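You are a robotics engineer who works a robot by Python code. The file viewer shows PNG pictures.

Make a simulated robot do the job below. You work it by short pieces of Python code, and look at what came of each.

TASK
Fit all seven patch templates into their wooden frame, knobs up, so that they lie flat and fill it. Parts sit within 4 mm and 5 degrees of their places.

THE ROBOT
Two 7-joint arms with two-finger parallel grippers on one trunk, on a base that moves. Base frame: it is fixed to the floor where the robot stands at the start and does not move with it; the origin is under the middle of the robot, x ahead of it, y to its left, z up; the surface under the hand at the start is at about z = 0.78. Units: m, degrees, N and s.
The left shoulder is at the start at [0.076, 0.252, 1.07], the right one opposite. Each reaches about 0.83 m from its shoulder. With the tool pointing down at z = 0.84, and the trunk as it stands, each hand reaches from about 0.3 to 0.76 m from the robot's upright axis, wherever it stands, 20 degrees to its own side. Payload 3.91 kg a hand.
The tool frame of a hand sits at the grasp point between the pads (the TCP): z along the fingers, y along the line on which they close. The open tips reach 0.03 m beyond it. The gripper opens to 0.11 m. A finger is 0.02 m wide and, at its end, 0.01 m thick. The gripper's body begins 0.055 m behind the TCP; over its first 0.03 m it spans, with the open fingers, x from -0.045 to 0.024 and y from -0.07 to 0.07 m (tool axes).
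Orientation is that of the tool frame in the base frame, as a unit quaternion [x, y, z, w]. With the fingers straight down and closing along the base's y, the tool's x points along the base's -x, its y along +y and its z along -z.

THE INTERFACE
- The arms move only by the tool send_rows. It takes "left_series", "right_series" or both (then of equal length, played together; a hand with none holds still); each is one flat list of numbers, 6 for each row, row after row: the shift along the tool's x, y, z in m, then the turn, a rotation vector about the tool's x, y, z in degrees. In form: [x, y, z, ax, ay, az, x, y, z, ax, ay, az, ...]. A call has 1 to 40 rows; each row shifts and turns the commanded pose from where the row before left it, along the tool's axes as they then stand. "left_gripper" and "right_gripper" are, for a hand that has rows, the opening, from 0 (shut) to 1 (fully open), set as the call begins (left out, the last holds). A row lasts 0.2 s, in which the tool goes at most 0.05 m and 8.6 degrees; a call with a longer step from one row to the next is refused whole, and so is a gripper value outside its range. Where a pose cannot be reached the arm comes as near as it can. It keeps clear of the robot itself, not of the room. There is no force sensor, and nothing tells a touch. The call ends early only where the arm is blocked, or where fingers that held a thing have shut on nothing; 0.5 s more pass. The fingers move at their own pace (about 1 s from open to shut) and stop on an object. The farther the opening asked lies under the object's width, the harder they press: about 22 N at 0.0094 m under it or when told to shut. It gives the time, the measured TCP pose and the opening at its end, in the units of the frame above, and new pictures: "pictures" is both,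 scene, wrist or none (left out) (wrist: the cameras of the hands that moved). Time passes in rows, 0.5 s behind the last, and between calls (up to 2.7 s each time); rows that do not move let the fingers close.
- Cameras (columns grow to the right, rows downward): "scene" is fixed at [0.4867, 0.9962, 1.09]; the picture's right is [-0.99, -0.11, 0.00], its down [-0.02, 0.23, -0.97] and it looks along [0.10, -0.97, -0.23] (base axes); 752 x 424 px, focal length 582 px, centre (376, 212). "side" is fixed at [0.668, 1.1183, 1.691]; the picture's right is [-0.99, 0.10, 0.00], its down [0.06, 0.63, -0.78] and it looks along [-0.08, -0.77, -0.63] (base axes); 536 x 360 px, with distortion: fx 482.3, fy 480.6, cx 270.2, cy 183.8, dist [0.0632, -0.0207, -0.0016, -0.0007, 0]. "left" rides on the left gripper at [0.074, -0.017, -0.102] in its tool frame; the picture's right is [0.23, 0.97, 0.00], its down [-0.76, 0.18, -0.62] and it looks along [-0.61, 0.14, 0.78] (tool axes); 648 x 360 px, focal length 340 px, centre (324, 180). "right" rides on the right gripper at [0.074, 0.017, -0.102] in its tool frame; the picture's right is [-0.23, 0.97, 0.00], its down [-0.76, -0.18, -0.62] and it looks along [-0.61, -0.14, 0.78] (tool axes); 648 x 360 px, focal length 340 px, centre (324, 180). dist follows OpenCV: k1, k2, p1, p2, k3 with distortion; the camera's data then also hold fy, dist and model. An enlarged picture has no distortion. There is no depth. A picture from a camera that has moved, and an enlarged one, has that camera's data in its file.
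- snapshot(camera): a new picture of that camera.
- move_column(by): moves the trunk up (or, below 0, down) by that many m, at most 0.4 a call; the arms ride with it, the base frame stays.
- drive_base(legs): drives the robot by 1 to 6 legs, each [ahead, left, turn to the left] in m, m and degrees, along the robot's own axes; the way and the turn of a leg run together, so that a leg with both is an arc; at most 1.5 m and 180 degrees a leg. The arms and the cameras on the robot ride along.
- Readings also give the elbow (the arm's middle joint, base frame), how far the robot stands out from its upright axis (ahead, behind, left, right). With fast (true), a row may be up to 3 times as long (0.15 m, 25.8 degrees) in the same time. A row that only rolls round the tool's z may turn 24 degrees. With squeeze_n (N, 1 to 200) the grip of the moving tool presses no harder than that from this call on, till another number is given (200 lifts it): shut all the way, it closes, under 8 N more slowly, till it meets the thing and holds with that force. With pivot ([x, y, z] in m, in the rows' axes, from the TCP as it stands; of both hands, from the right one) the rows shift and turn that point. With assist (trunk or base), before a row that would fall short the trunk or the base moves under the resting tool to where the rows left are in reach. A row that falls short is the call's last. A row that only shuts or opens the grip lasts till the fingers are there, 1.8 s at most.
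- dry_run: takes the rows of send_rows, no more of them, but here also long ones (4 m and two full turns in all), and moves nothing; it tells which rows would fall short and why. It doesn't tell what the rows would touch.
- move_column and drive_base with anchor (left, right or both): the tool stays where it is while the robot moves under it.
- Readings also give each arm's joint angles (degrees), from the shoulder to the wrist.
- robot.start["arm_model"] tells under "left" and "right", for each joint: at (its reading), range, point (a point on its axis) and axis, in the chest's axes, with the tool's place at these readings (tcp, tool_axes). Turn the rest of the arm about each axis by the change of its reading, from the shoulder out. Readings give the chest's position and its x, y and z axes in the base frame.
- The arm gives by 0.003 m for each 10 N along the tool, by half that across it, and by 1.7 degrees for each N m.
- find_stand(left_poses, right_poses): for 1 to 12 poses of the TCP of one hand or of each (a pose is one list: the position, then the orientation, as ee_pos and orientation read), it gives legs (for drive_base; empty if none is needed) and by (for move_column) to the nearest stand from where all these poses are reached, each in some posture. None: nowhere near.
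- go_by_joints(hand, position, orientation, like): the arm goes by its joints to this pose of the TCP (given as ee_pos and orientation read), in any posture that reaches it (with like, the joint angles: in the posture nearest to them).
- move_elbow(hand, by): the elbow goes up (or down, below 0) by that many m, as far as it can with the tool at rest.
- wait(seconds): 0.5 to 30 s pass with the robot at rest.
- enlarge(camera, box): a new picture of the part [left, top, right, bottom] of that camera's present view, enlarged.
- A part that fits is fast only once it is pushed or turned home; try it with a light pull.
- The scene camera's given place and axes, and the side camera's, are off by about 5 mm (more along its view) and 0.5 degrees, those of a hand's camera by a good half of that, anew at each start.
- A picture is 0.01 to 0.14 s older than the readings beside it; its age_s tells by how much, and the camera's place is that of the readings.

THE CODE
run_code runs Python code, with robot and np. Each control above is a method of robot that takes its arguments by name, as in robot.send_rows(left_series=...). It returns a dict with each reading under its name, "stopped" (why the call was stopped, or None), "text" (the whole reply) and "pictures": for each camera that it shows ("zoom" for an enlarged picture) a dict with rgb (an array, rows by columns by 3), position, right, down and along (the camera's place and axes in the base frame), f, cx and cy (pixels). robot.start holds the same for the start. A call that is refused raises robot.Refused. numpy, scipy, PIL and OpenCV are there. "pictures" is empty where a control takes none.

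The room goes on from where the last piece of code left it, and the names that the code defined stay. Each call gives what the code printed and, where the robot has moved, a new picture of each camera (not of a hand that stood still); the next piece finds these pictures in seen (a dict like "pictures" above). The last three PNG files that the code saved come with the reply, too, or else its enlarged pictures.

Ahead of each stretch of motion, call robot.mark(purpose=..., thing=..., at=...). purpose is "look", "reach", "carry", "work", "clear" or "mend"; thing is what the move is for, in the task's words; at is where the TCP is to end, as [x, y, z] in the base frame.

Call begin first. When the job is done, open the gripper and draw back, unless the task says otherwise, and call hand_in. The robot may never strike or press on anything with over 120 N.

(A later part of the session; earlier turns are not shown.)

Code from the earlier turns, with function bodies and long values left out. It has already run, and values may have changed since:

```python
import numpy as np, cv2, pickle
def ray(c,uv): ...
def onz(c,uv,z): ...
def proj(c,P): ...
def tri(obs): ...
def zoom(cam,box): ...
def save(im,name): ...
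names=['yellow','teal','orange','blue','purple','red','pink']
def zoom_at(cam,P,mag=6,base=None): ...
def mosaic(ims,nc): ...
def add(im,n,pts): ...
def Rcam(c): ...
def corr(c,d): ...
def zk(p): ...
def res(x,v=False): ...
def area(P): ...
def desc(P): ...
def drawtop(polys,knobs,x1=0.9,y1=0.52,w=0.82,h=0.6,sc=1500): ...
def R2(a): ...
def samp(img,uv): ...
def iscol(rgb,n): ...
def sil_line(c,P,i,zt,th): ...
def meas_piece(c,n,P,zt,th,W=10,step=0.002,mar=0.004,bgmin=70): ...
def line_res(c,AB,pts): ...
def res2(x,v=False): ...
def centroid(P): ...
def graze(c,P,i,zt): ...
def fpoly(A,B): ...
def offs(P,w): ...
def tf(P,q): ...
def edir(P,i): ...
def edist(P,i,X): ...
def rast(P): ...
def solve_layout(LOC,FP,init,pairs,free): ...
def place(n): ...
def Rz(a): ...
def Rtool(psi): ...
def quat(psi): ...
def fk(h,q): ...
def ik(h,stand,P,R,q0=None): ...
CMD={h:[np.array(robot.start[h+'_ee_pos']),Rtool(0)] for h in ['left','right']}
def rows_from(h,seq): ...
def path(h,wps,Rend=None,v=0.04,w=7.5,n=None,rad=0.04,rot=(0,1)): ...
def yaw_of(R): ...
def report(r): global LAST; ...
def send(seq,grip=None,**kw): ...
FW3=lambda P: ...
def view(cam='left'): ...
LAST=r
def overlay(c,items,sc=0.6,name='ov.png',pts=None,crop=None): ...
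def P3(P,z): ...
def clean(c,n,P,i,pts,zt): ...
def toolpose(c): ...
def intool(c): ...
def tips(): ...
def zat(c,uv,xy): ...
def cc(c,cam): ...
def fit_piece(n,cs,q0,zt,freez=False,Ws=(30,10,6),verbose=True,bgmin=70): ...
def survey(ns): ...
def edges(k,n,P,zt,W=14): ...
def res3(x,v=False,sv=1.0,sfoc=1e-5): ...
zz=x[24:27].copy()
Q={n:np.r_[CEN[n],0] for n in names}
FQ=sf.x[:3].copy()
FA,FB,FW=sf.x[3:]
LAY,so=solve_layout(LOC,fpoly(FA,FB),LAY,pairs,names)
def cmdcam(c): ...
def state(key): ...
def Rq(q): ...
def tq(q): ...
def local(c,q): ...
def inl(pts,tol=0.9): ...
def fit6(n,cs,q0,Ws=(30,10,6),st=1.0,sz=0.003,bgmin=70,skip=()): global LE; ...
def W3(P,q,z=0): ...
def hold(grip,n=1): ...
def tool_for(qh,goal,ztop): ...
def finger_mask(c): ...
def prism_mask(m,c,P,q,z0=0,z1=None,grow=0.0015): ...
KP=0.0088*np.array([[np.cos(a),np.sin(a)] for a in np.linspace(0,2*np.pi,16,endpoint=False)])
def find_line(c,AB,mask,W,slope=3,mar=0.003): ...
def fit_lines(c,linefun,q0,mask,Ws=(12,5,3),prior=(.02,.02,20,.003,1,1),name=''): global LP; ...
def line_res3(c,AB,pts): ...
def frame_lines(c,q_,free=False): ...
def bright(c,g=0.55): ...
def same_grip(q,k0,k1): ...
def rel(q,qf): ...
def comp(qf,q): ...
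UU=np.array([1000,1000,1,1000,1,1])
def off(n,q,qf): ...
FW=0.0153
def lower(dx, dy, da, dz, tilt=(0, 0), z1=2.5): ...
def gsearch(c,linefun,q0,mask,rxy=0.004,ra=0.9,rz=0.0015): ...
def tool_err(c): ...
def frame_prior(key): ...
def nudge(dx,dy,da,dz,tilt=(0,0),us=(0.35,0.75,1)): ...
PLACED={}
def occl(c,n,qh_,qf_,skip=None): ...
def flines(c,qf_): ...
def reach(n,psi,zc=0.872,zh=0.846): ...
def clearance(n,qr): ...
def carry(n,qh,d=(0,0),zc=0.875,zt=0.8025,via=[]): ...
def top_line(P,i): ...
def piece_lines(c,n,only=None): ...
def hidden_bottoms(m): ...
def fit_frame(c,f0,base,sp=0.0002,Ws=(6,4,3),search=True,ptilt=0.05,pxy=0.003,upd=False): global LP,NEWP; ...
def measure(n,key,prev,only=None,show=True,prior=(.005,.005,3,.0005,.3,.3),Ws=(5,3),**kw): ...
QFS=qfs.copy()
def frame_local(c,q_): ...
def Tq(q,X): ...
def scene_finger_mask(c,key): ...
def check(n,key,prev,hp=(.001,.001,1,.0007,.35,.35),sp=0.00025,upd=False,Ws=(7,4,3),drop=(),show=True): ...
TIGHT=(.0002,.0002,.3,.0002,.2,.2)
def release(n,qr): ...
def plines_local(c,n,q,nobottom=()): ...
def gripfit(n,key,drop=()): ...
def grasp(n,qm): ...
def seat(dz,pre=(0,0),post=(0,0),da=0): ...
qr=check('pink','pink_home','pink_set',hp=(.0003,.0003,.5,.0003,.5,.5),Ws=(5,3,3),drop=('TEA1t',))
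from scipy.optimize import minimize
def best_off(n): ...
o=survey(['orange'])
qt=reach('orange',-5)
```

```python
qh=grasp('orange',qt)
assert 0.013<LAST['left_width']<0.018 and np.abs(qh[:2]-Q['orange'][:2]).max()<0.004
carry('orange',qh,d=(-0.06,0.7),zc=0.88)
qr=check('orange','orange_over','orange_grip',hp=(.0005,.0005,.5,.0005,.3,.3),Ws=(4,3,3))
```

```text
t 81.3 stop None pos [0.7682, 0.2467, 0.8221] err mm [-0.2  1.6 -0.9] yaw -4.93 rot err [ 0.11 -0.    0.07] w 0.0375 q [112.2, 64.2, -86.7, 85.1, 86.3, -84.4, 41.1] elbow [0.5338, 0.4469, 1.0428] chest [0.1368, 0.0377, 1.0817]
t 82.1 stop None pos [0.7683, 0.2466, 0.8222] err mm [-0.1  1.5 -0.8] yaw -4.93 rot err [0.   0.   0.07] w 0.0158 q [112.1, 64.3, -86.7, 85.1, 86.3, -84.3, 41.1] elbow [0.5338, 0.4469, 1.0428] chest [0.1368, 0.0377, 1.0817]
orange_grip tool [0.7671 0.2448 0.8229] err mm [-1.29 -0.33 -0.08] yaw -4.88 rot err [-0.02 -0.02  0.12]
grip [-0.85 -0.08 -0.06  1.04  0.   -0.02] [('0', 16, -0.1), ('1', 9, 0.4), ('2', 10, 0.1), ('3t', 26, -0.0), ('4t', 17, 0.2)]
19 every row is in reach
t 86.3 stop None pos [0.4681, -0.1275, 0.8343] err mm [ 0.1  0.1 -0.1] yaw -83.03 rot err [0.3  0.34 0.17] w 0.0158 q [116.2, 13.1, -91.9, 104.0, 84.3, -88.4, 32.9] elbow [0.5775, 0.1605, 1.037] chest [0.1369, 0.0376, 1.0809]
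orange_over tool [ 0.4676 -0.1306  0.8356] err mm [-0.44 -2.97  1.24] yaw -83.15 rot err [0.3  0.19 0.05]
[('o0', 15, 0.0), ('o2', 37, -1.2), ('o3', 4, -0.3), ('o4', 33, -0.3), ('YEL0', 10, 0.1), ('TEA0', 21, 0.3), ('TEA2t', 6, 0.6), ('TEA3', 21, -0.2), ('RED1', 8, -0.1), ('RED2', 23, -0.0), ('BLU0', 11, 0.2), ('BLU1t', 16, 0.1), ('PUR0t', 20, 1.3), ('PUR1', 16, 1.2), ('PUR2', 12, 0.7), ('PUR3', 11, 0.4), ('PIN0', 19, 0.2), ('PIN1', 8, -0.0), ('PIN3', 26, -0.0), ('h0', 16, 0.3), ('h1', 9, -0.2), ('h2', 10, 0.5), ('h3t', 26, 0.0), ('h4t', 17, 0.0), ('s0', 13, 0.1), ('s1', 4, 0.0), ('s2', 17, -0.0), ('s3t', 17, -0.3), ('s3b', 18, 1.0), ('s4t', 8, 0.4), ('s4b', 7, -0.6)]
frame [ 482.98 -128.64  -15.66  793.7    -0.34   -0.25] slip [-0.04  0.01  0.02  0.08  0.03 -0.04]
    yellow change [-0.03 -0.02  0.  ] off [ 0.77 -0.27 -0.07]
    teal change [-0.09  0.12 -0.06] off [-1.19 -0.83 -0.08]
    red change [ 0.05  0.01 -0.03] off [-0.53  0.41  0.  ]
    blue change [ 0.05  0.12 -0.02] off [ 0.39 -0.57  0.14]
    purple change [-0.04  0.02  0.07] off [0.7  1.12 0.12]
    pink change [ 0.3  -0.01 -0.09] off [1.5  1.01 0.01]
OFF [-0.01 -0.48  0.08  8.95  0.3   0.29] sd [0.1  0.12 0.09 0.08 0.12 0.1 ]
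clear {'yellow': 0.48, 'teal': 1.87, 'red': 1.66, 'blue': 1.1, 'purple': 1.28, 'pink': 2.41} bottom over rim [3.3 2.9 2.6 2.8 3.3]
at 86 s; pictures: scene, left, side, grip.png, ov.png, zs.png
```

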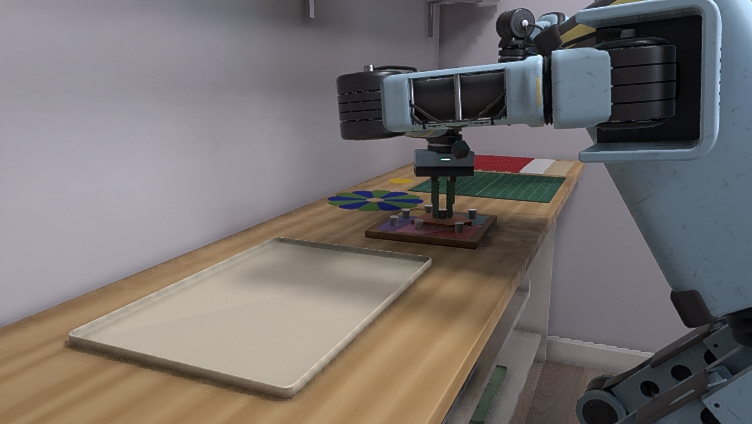

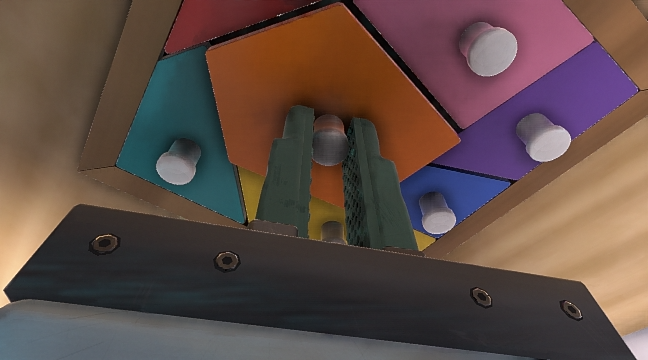

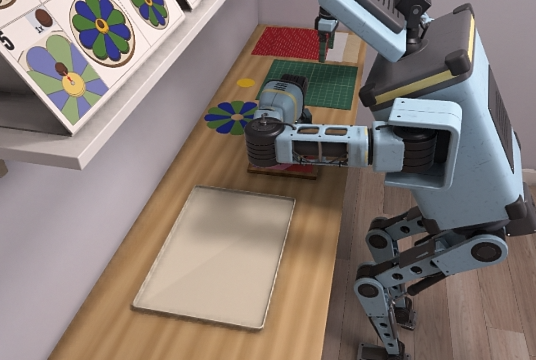

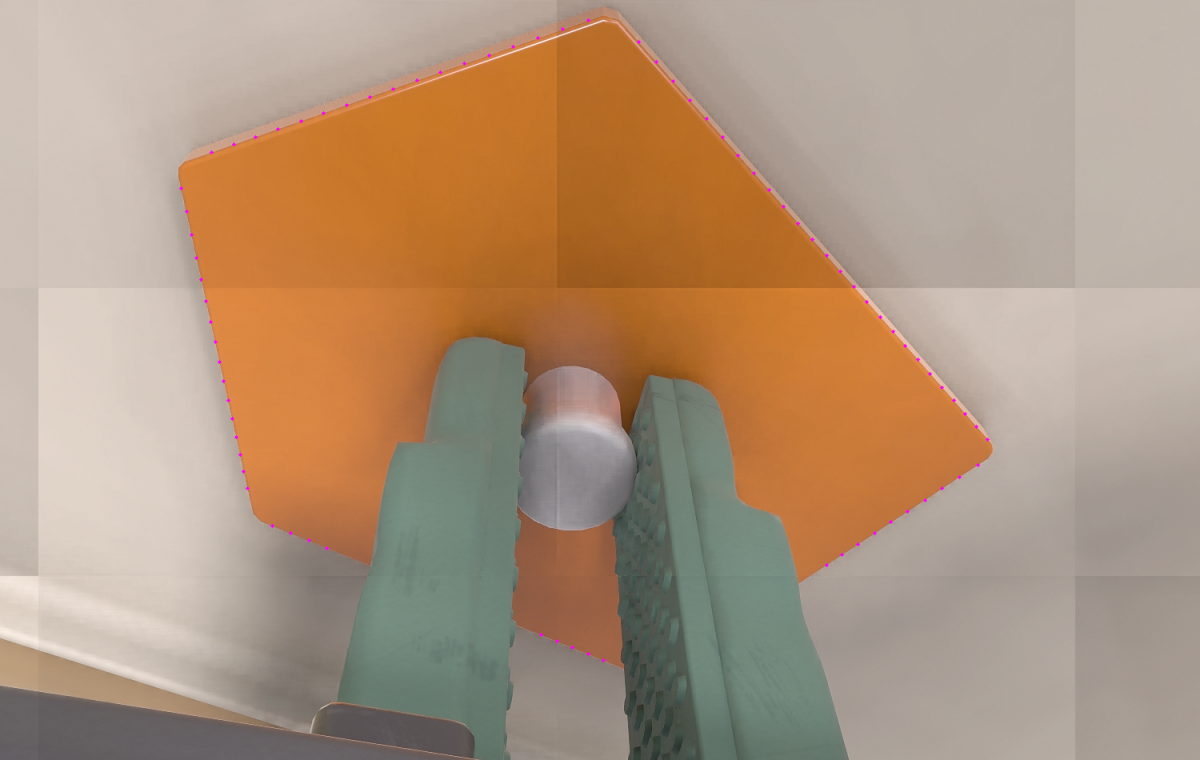

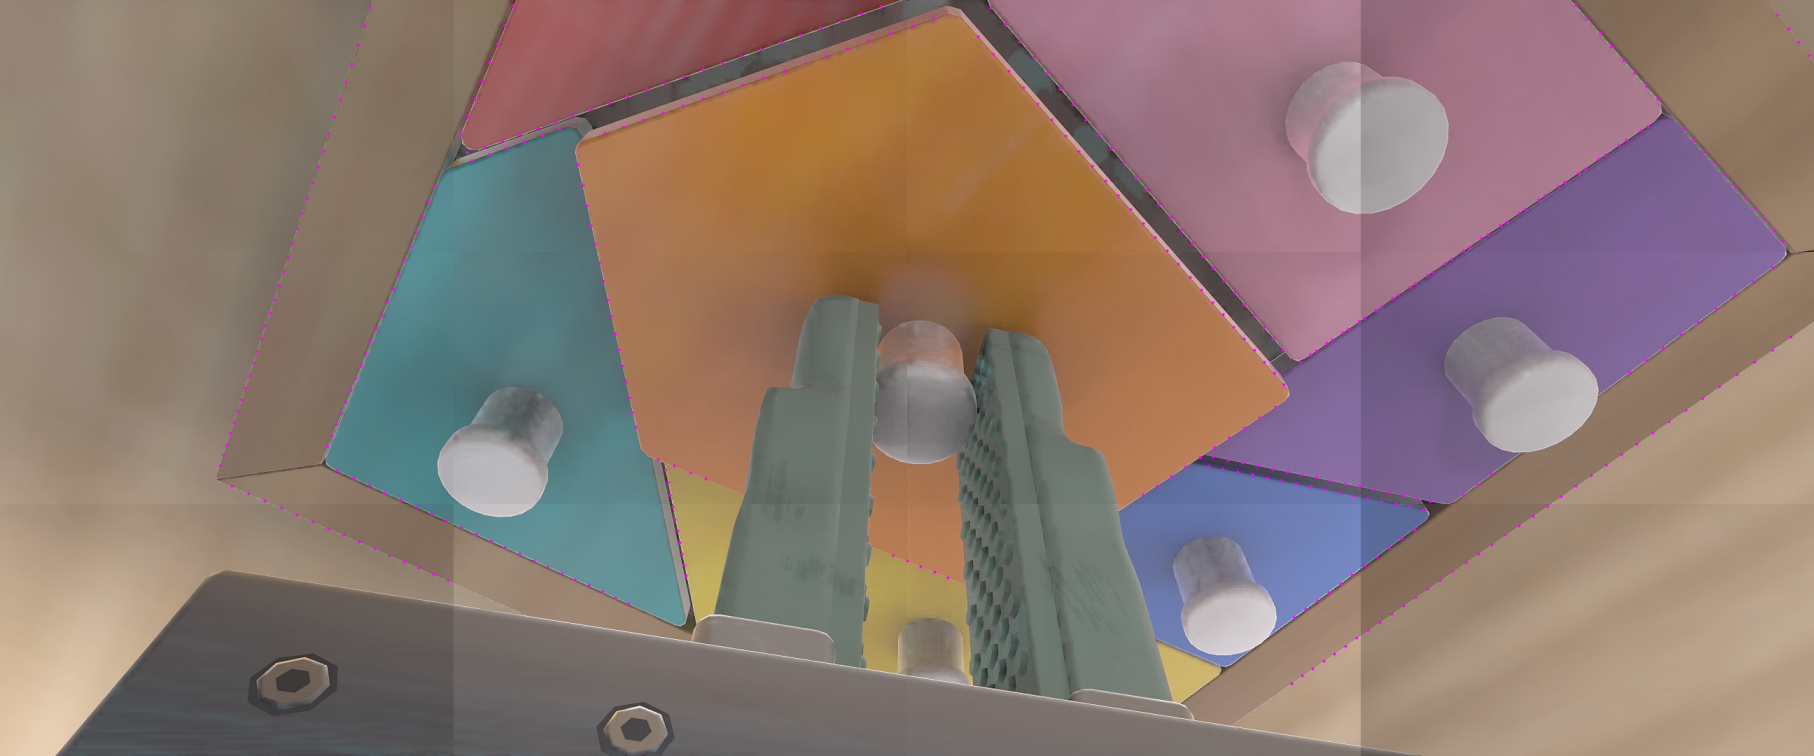

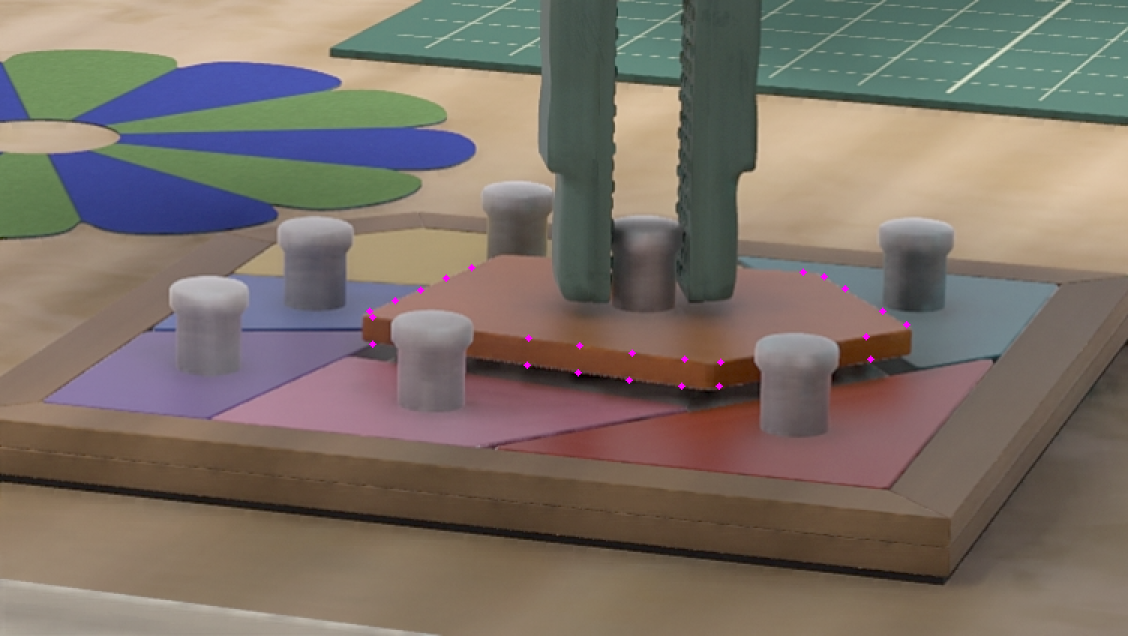

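```python
nudge(-0.05,0.45,0,2.1)
qr=check('orange','orange_2','orange_over',hp=TIGHT,Ws=(4,3,3),upd=True)
cl=clearance('orange',qr)
if min(cl.values())>0.5:
    d=(LAY['orange'][:2]+np.array([-0.06,0.2])/1000-qr[:2])*1000
    seat(qr[3]*1000+0.1,pre=0.5*d)
    qr=check('orange','orange_set','orange_2',hp=(.0003,.0003,.5,.0003,1,1),Ws=(5,3,3))
```

```text
t 87.1 stop None pos [0.469, -0.1265, 0.8318] err mm [ 0.9  0.7 -0.5] yaw -83.35 rot err [ 0.23  0.26 -0.15] w 0.0158 q [115.9, 13.4, -92.1, 104.1, 83.9, -88.2, 32.9] elbow [0.5766, 0.1614, 1.0374] chest [0.1369, 0.0376, 1.0809]
orange_2 tool [ 0.4681 -0.1279  0.8318] err mm [ 0.01 -0.72 -0.51] yaw -83.2 rot err [ 0.19  0.15 -0.01]
[('o0', 12, -0.1), ('o2', 36, -0.9), ('o3', 5, -0.2), ('o4', 34, -0.2), ('YEL0', 12, 0.1), ('TEA0', 18, 0.4), ('TEA2t', 6, 0.9), ('TEA3', 21, -0.3), ('RED1', 9, 0.1), ('RED2', 7, 0.2), ('BLU0', 11, 0.3), ('BLU1t', 17, 0.2), ('PUR0t', 20, 1.3), ('PUR1', 17, 1.4), ('PUR2', 11, 0.8), ('PUR3', 11, 0.4), ('PIN0', 19, 0.2), ('PIN1', 9, -0.0), ('h0', 16, 0.2), ('h1', 9, -0.3), ('h2', 10, 0.4), ('h3t', 26, 0.1), ('h4t', 17, -0.0), ('s0', 16, 0.2), ('s1', 4, 0.1), ('s2', 16, -0.0), ('s3t', 17, -0.1), ('s3b', 18, -0.1), ('s4t', 7, 0.5), ('s4b', 7, 0.0)]
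frame [ 482.47 -129.72  -15.64  794.5    -0.3    -0.21] slip [-0.02  0.02 -0.    0.07  0.02  0.  ]
    yellow change [-0.06 -0.04  0.  ] off [ 0.74 -0.29 -0.07]
    teal change [-0.15  0.1  -0.08] off [-1.25 -0.85 -0.1 ]
    red change [ 0.  -0.1  0. ] off [-0.58  0.3   0.03]
    blue change [ 0.1   0.16 -0.02] off [ 0.44 -0.53  0.15]
    purple change [-0.05  0.04  0.09] off [0.69 1.14 0.14]
    pink change [ 0.29 -0.03 -0.06] off [1.49 0.99 0.05]
OFF [0.09 1.18 0.06 6.12 0.29 0.25] sd [0.1  0.12 0.09 0.07 0.1  0.09]
clear {'yellow': 2.17, 'teal': 2.93, 'red': 0.68, 'blue': 1.38, 'purple': 1.48, 'pink': 0.78} bottom over rim [ 0.4  0.  -0.2  0.   0.5]
t 88.5 stop None pos [0.4684, -0.1272, 0.826] err mm [ 0.5  0.4 -0.1] yaw -83.11 rot err [0.31 0.18 0.09] w 0.0158 q [115.3, 13.1, -92.5, 103.9, 83.2, -87.9, 33.1] elbow [0.5765, 0.1604, 1.0301] chest [0.1369, 0.0376, 1.081]
orange_set tool [ 0.4661 -0.1287  0.8269] err mm [-1.72 -1.06  0.77] yaw -83.12 rot err [0.18 0.06 0.08]
[('o0', 5, -0.7), ('o2', 32, -0.7), ('o4', 34, -0.3), ('YEL0', 10, 0.0), ('TEA0', 11, 1.3), ('TEA1t', 11, 2.2), ('TEA2t', 6, 0.6), ('TEA3', 21, 1.0), ('RED1', 9, 0.2), ('RED2', 6, 0.4), ('BLU0', 11, 0.0), ('BLU1t', 18, -0.0), ('PUR0t', 20, 1.4), ('PUR1', 18, 1.5), ('PUR2', 11, 1.1), ('PUR3', 9, 0.3), ('PIN0', 19, 0.0), ('PIN1', 9, -0.0), ('h0', 16, 0.0), ('h1', 9, 0.3), ('h2', 10, -0.1), ('h3t', 26, 0.0), ('h4t', 17, 0.1), ('s0', 16, -0.5), ('s1', 6, 0.5), ('s2', 8, -0.2), ('s3t', 18, 0.1), ('s4t', 7, -0.4)]
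frame [ 483.7  -128.82  -15.69  793.98   -0.3    -0.11] slip [ 0.05 -0.08  0.03  0.04 -0.38 -0.07]
    yellow change [-0.01 -0.01 -0.02] off [ 0.73 -0.3  -0.08]
    teal change [0.18 0.28 0.09] off [-1.07 -0.57 -0.01]
    red change [ 0.02 -0.15  0.01] off [-0.56  0.15  0.04]
    blue change [ 0.01 -0.02 -0.07] off [ 0.45 -0.56  0.07]
    purple change [ 0.01 -0.06  0.01] off [0.7  1.07 0.15]
    pink change [ 0.02 -0.05 -0.05] off [1.51 0.95 0.  ]
OFF [-0.88 -0.55  0.14  0.43 -0.03 -0.01] sd [0.1  0.15 0.1  0.09 0.13 0.11]
clear {'yellow': 0.52, 'teal': 1.08, 'red': 0.92, 'blue': 2.04, 'purple': 2.16, 'pink': 2.58} bottom over rim [-5.6 -5.6 -5.5 -5.6 -5.6]
at 89 s; pictures: scene, left, side, ov.png, zs.png
```

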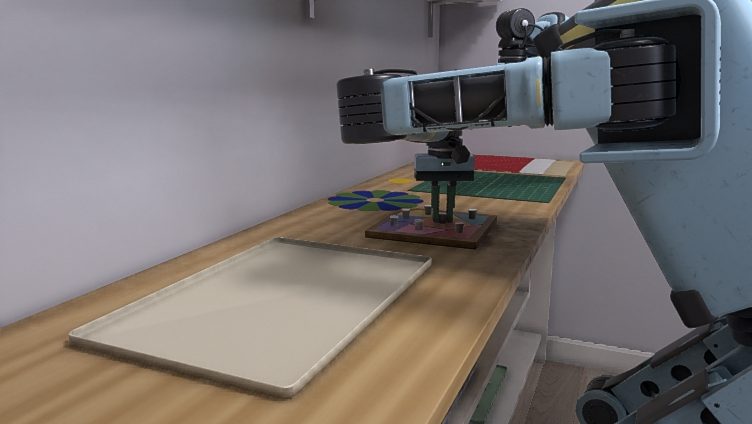

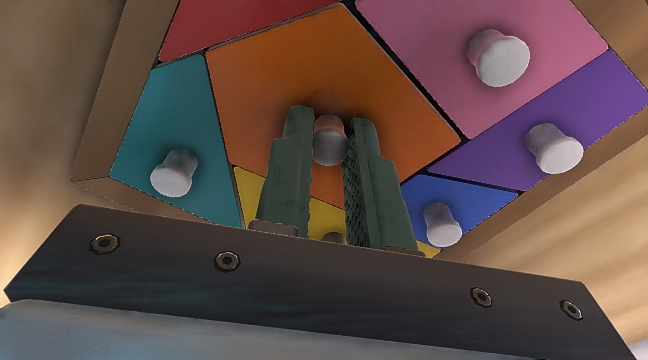

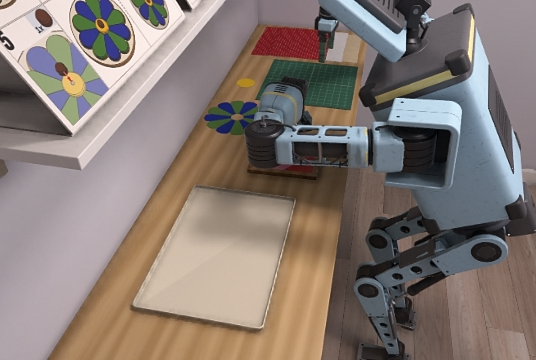

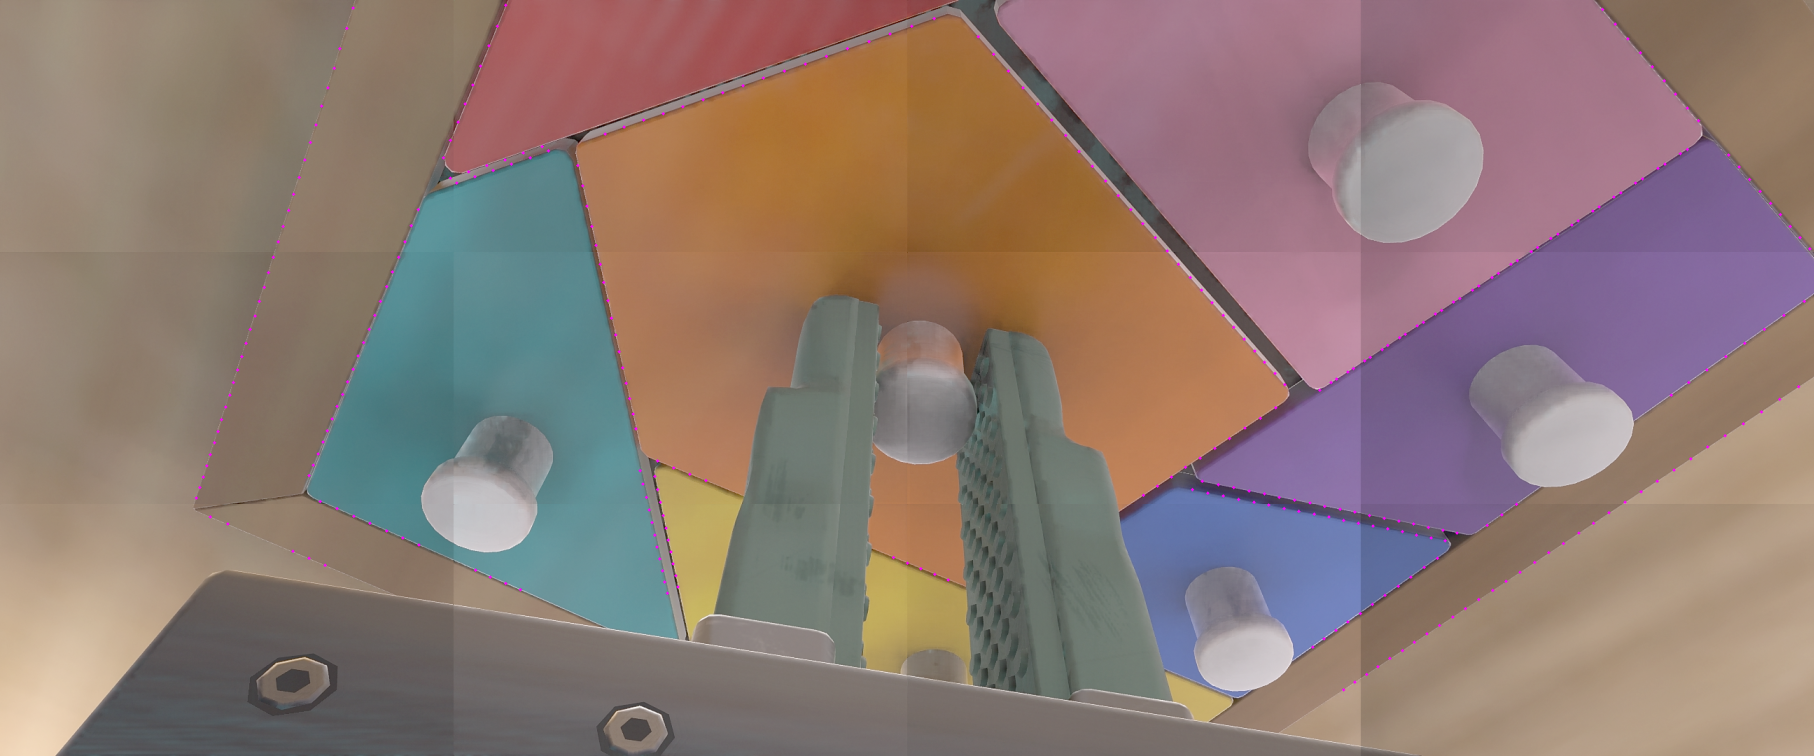

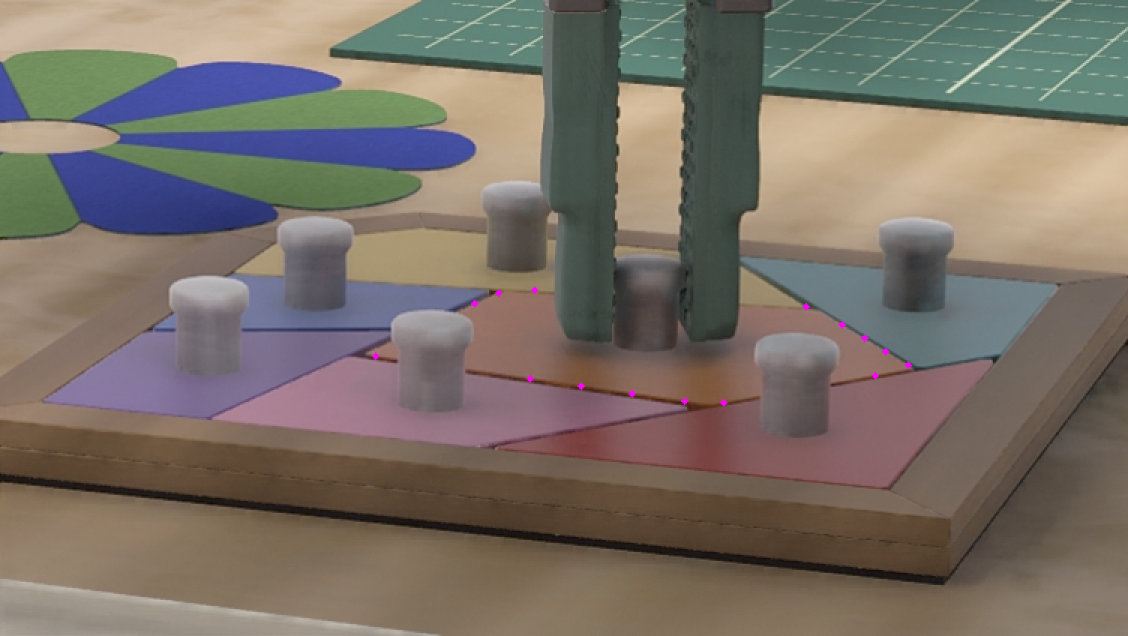

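```python
release('orange',qr)
p0=CMD['left'][0]; end=[0.50,0.10,0.97]
seq=path('left',[[*p0[:2],0.90],end],v=0.04,rad=0.04)
print(robot.dry_run(left_series=rows_from('left',seq))['text'])
robot.mark(purpose='clear',thing='filled wooden frame',at=end)
r=send(seq,grip=1.0)
s=cc(zoom('scene',[363,183,501,261]),'scene')
kn=[W3(KP*0.95,comp(QFS,PLACED[n]),0.0178) for n in names]
save(mosaic([cv2.resize(s['rgb'],None,fx=1.6,fy=1.6),overlay(s,kn+[W3(offs(fpoly(FA,FB),FW),QFS)],sc=1.6,name=None)],1),'final.png')
save(zoom_at('side',[*FQ[:2],zz[2]])['rgb'],'zside.png')
for n in names: d=(PLACED[n][:3]-LAY[n])*UU[:3]; print(n,round(float(np.hypot(*d[:2])),2),'mm',round(float(d[2]),2),'deg')
```

```text
t 89.1 stop None pos [0.4682, -0.1272, 0.8259] err mm [ 0.3  0.4 -0.2] yaw -83.11 rot err [0.31 0.18 0.09] w 0.0374 q [115.4, 13.1, -92.5, 104.0, 83.2, -87.8, 33.1] elbow [0.5765, 0.1604, 1.0301] chest [0.1369, 0.0376, 1.0809]
every row is in reach
t 91.6 stop None pos [0.5012, 0.0992, 0.9701] err mm [ 1.2 -0.8  0.1] yaw -83.11 rot err [0.15 0.17 0.09] w 0.11 q [126.9, 54.0, -76.2, 134.7, 105.1, -100.5, 24.4] elbow [0.5667, 0.3942, 1.0998] chest [0.1362, 0.038, 1.0801]
yellow 0.8 mm -0.07 deg
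teal 1.51 mm -0.1 deg
orange 1.04 mm 0.14 deg
blue 0.69 mm 0.15 deg
purple 1.33 mm 0.14 deg
red 0.65 mm 0.03 deg
pink 1.79 mm 0.05 deg
at 92 s; pictures: scene, left, side, final.png, zside.png
```

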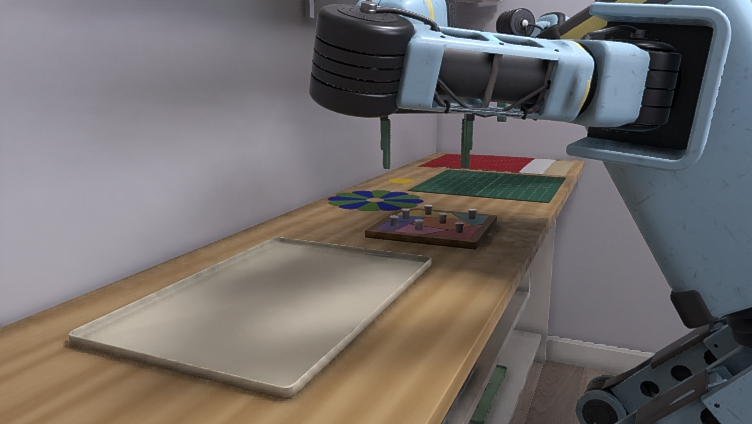

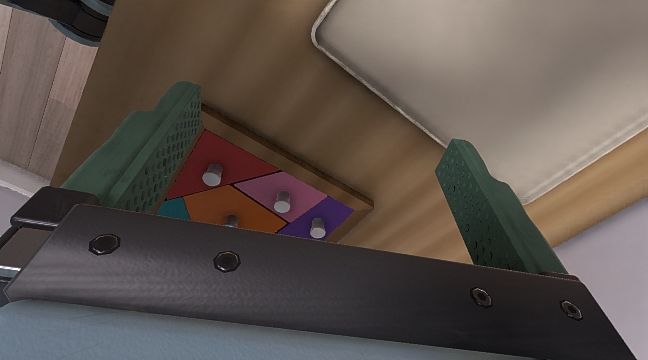

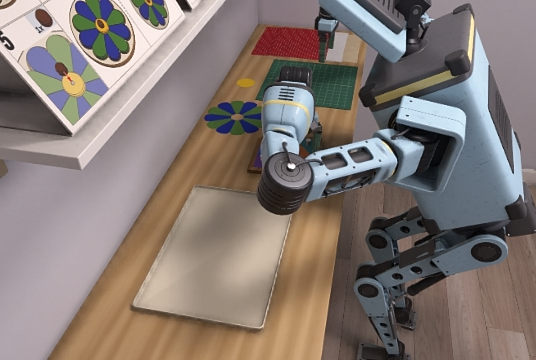

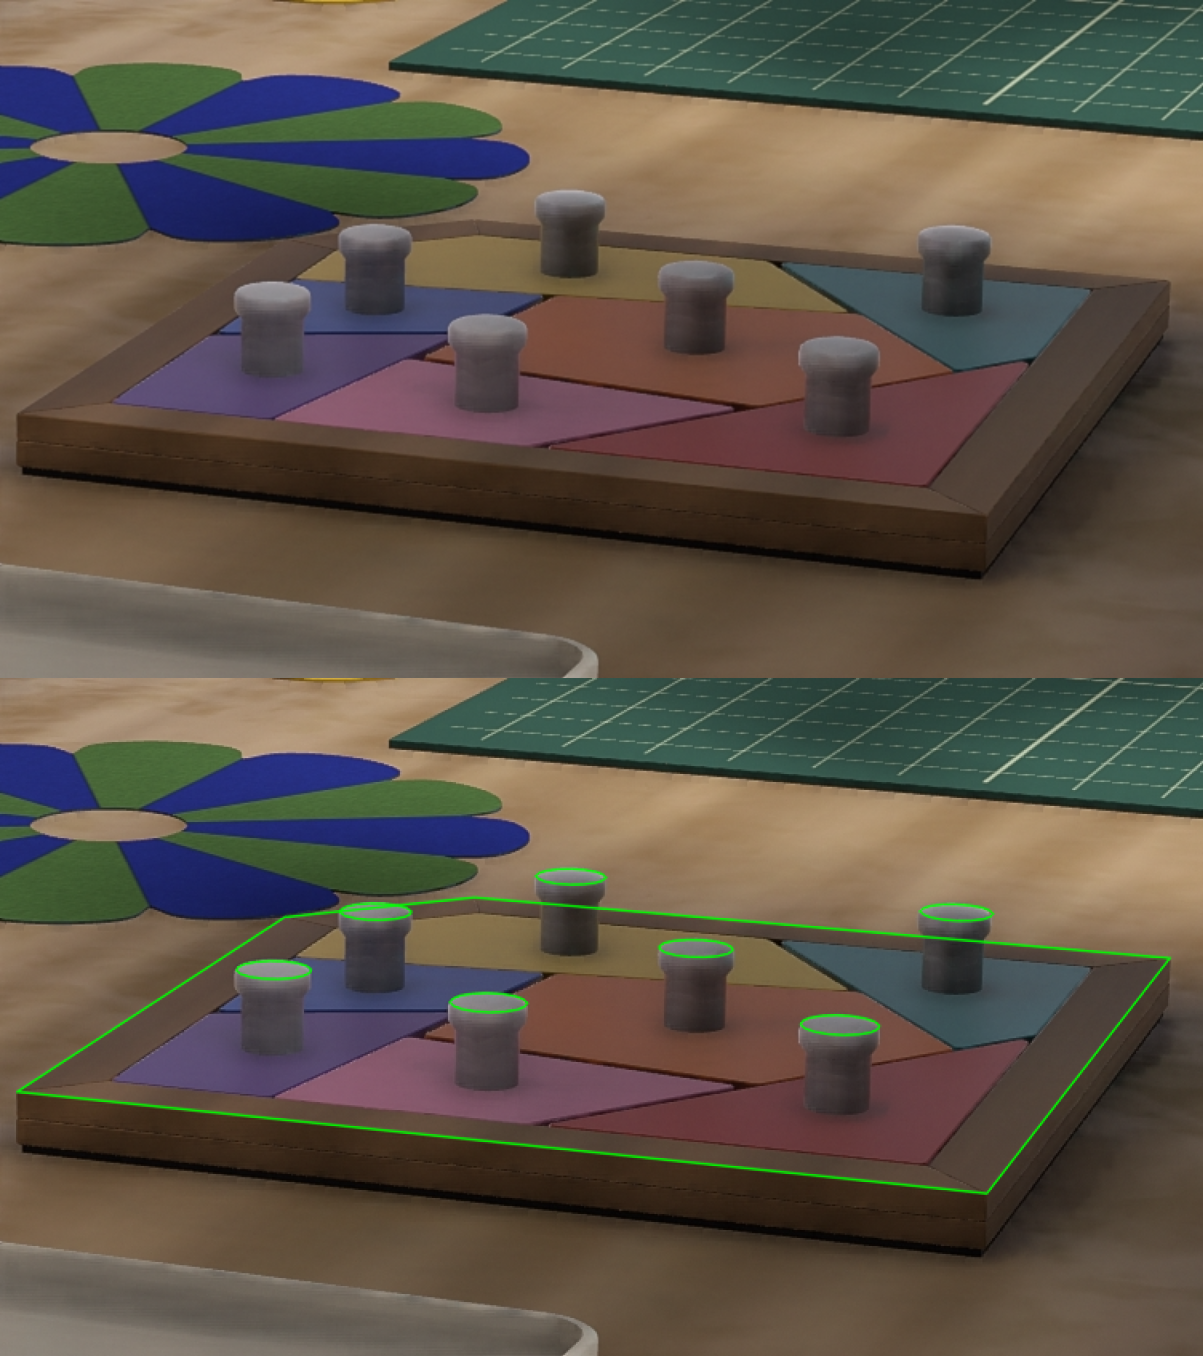

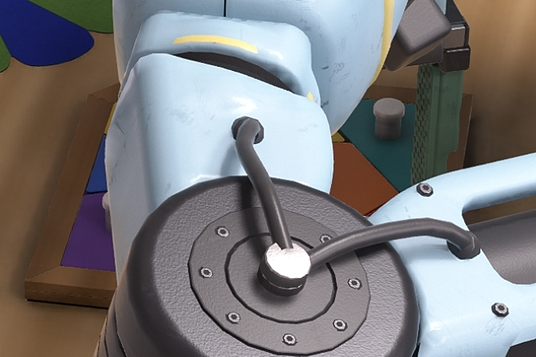

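Request:
hand_in()

```text
Handed in.
```

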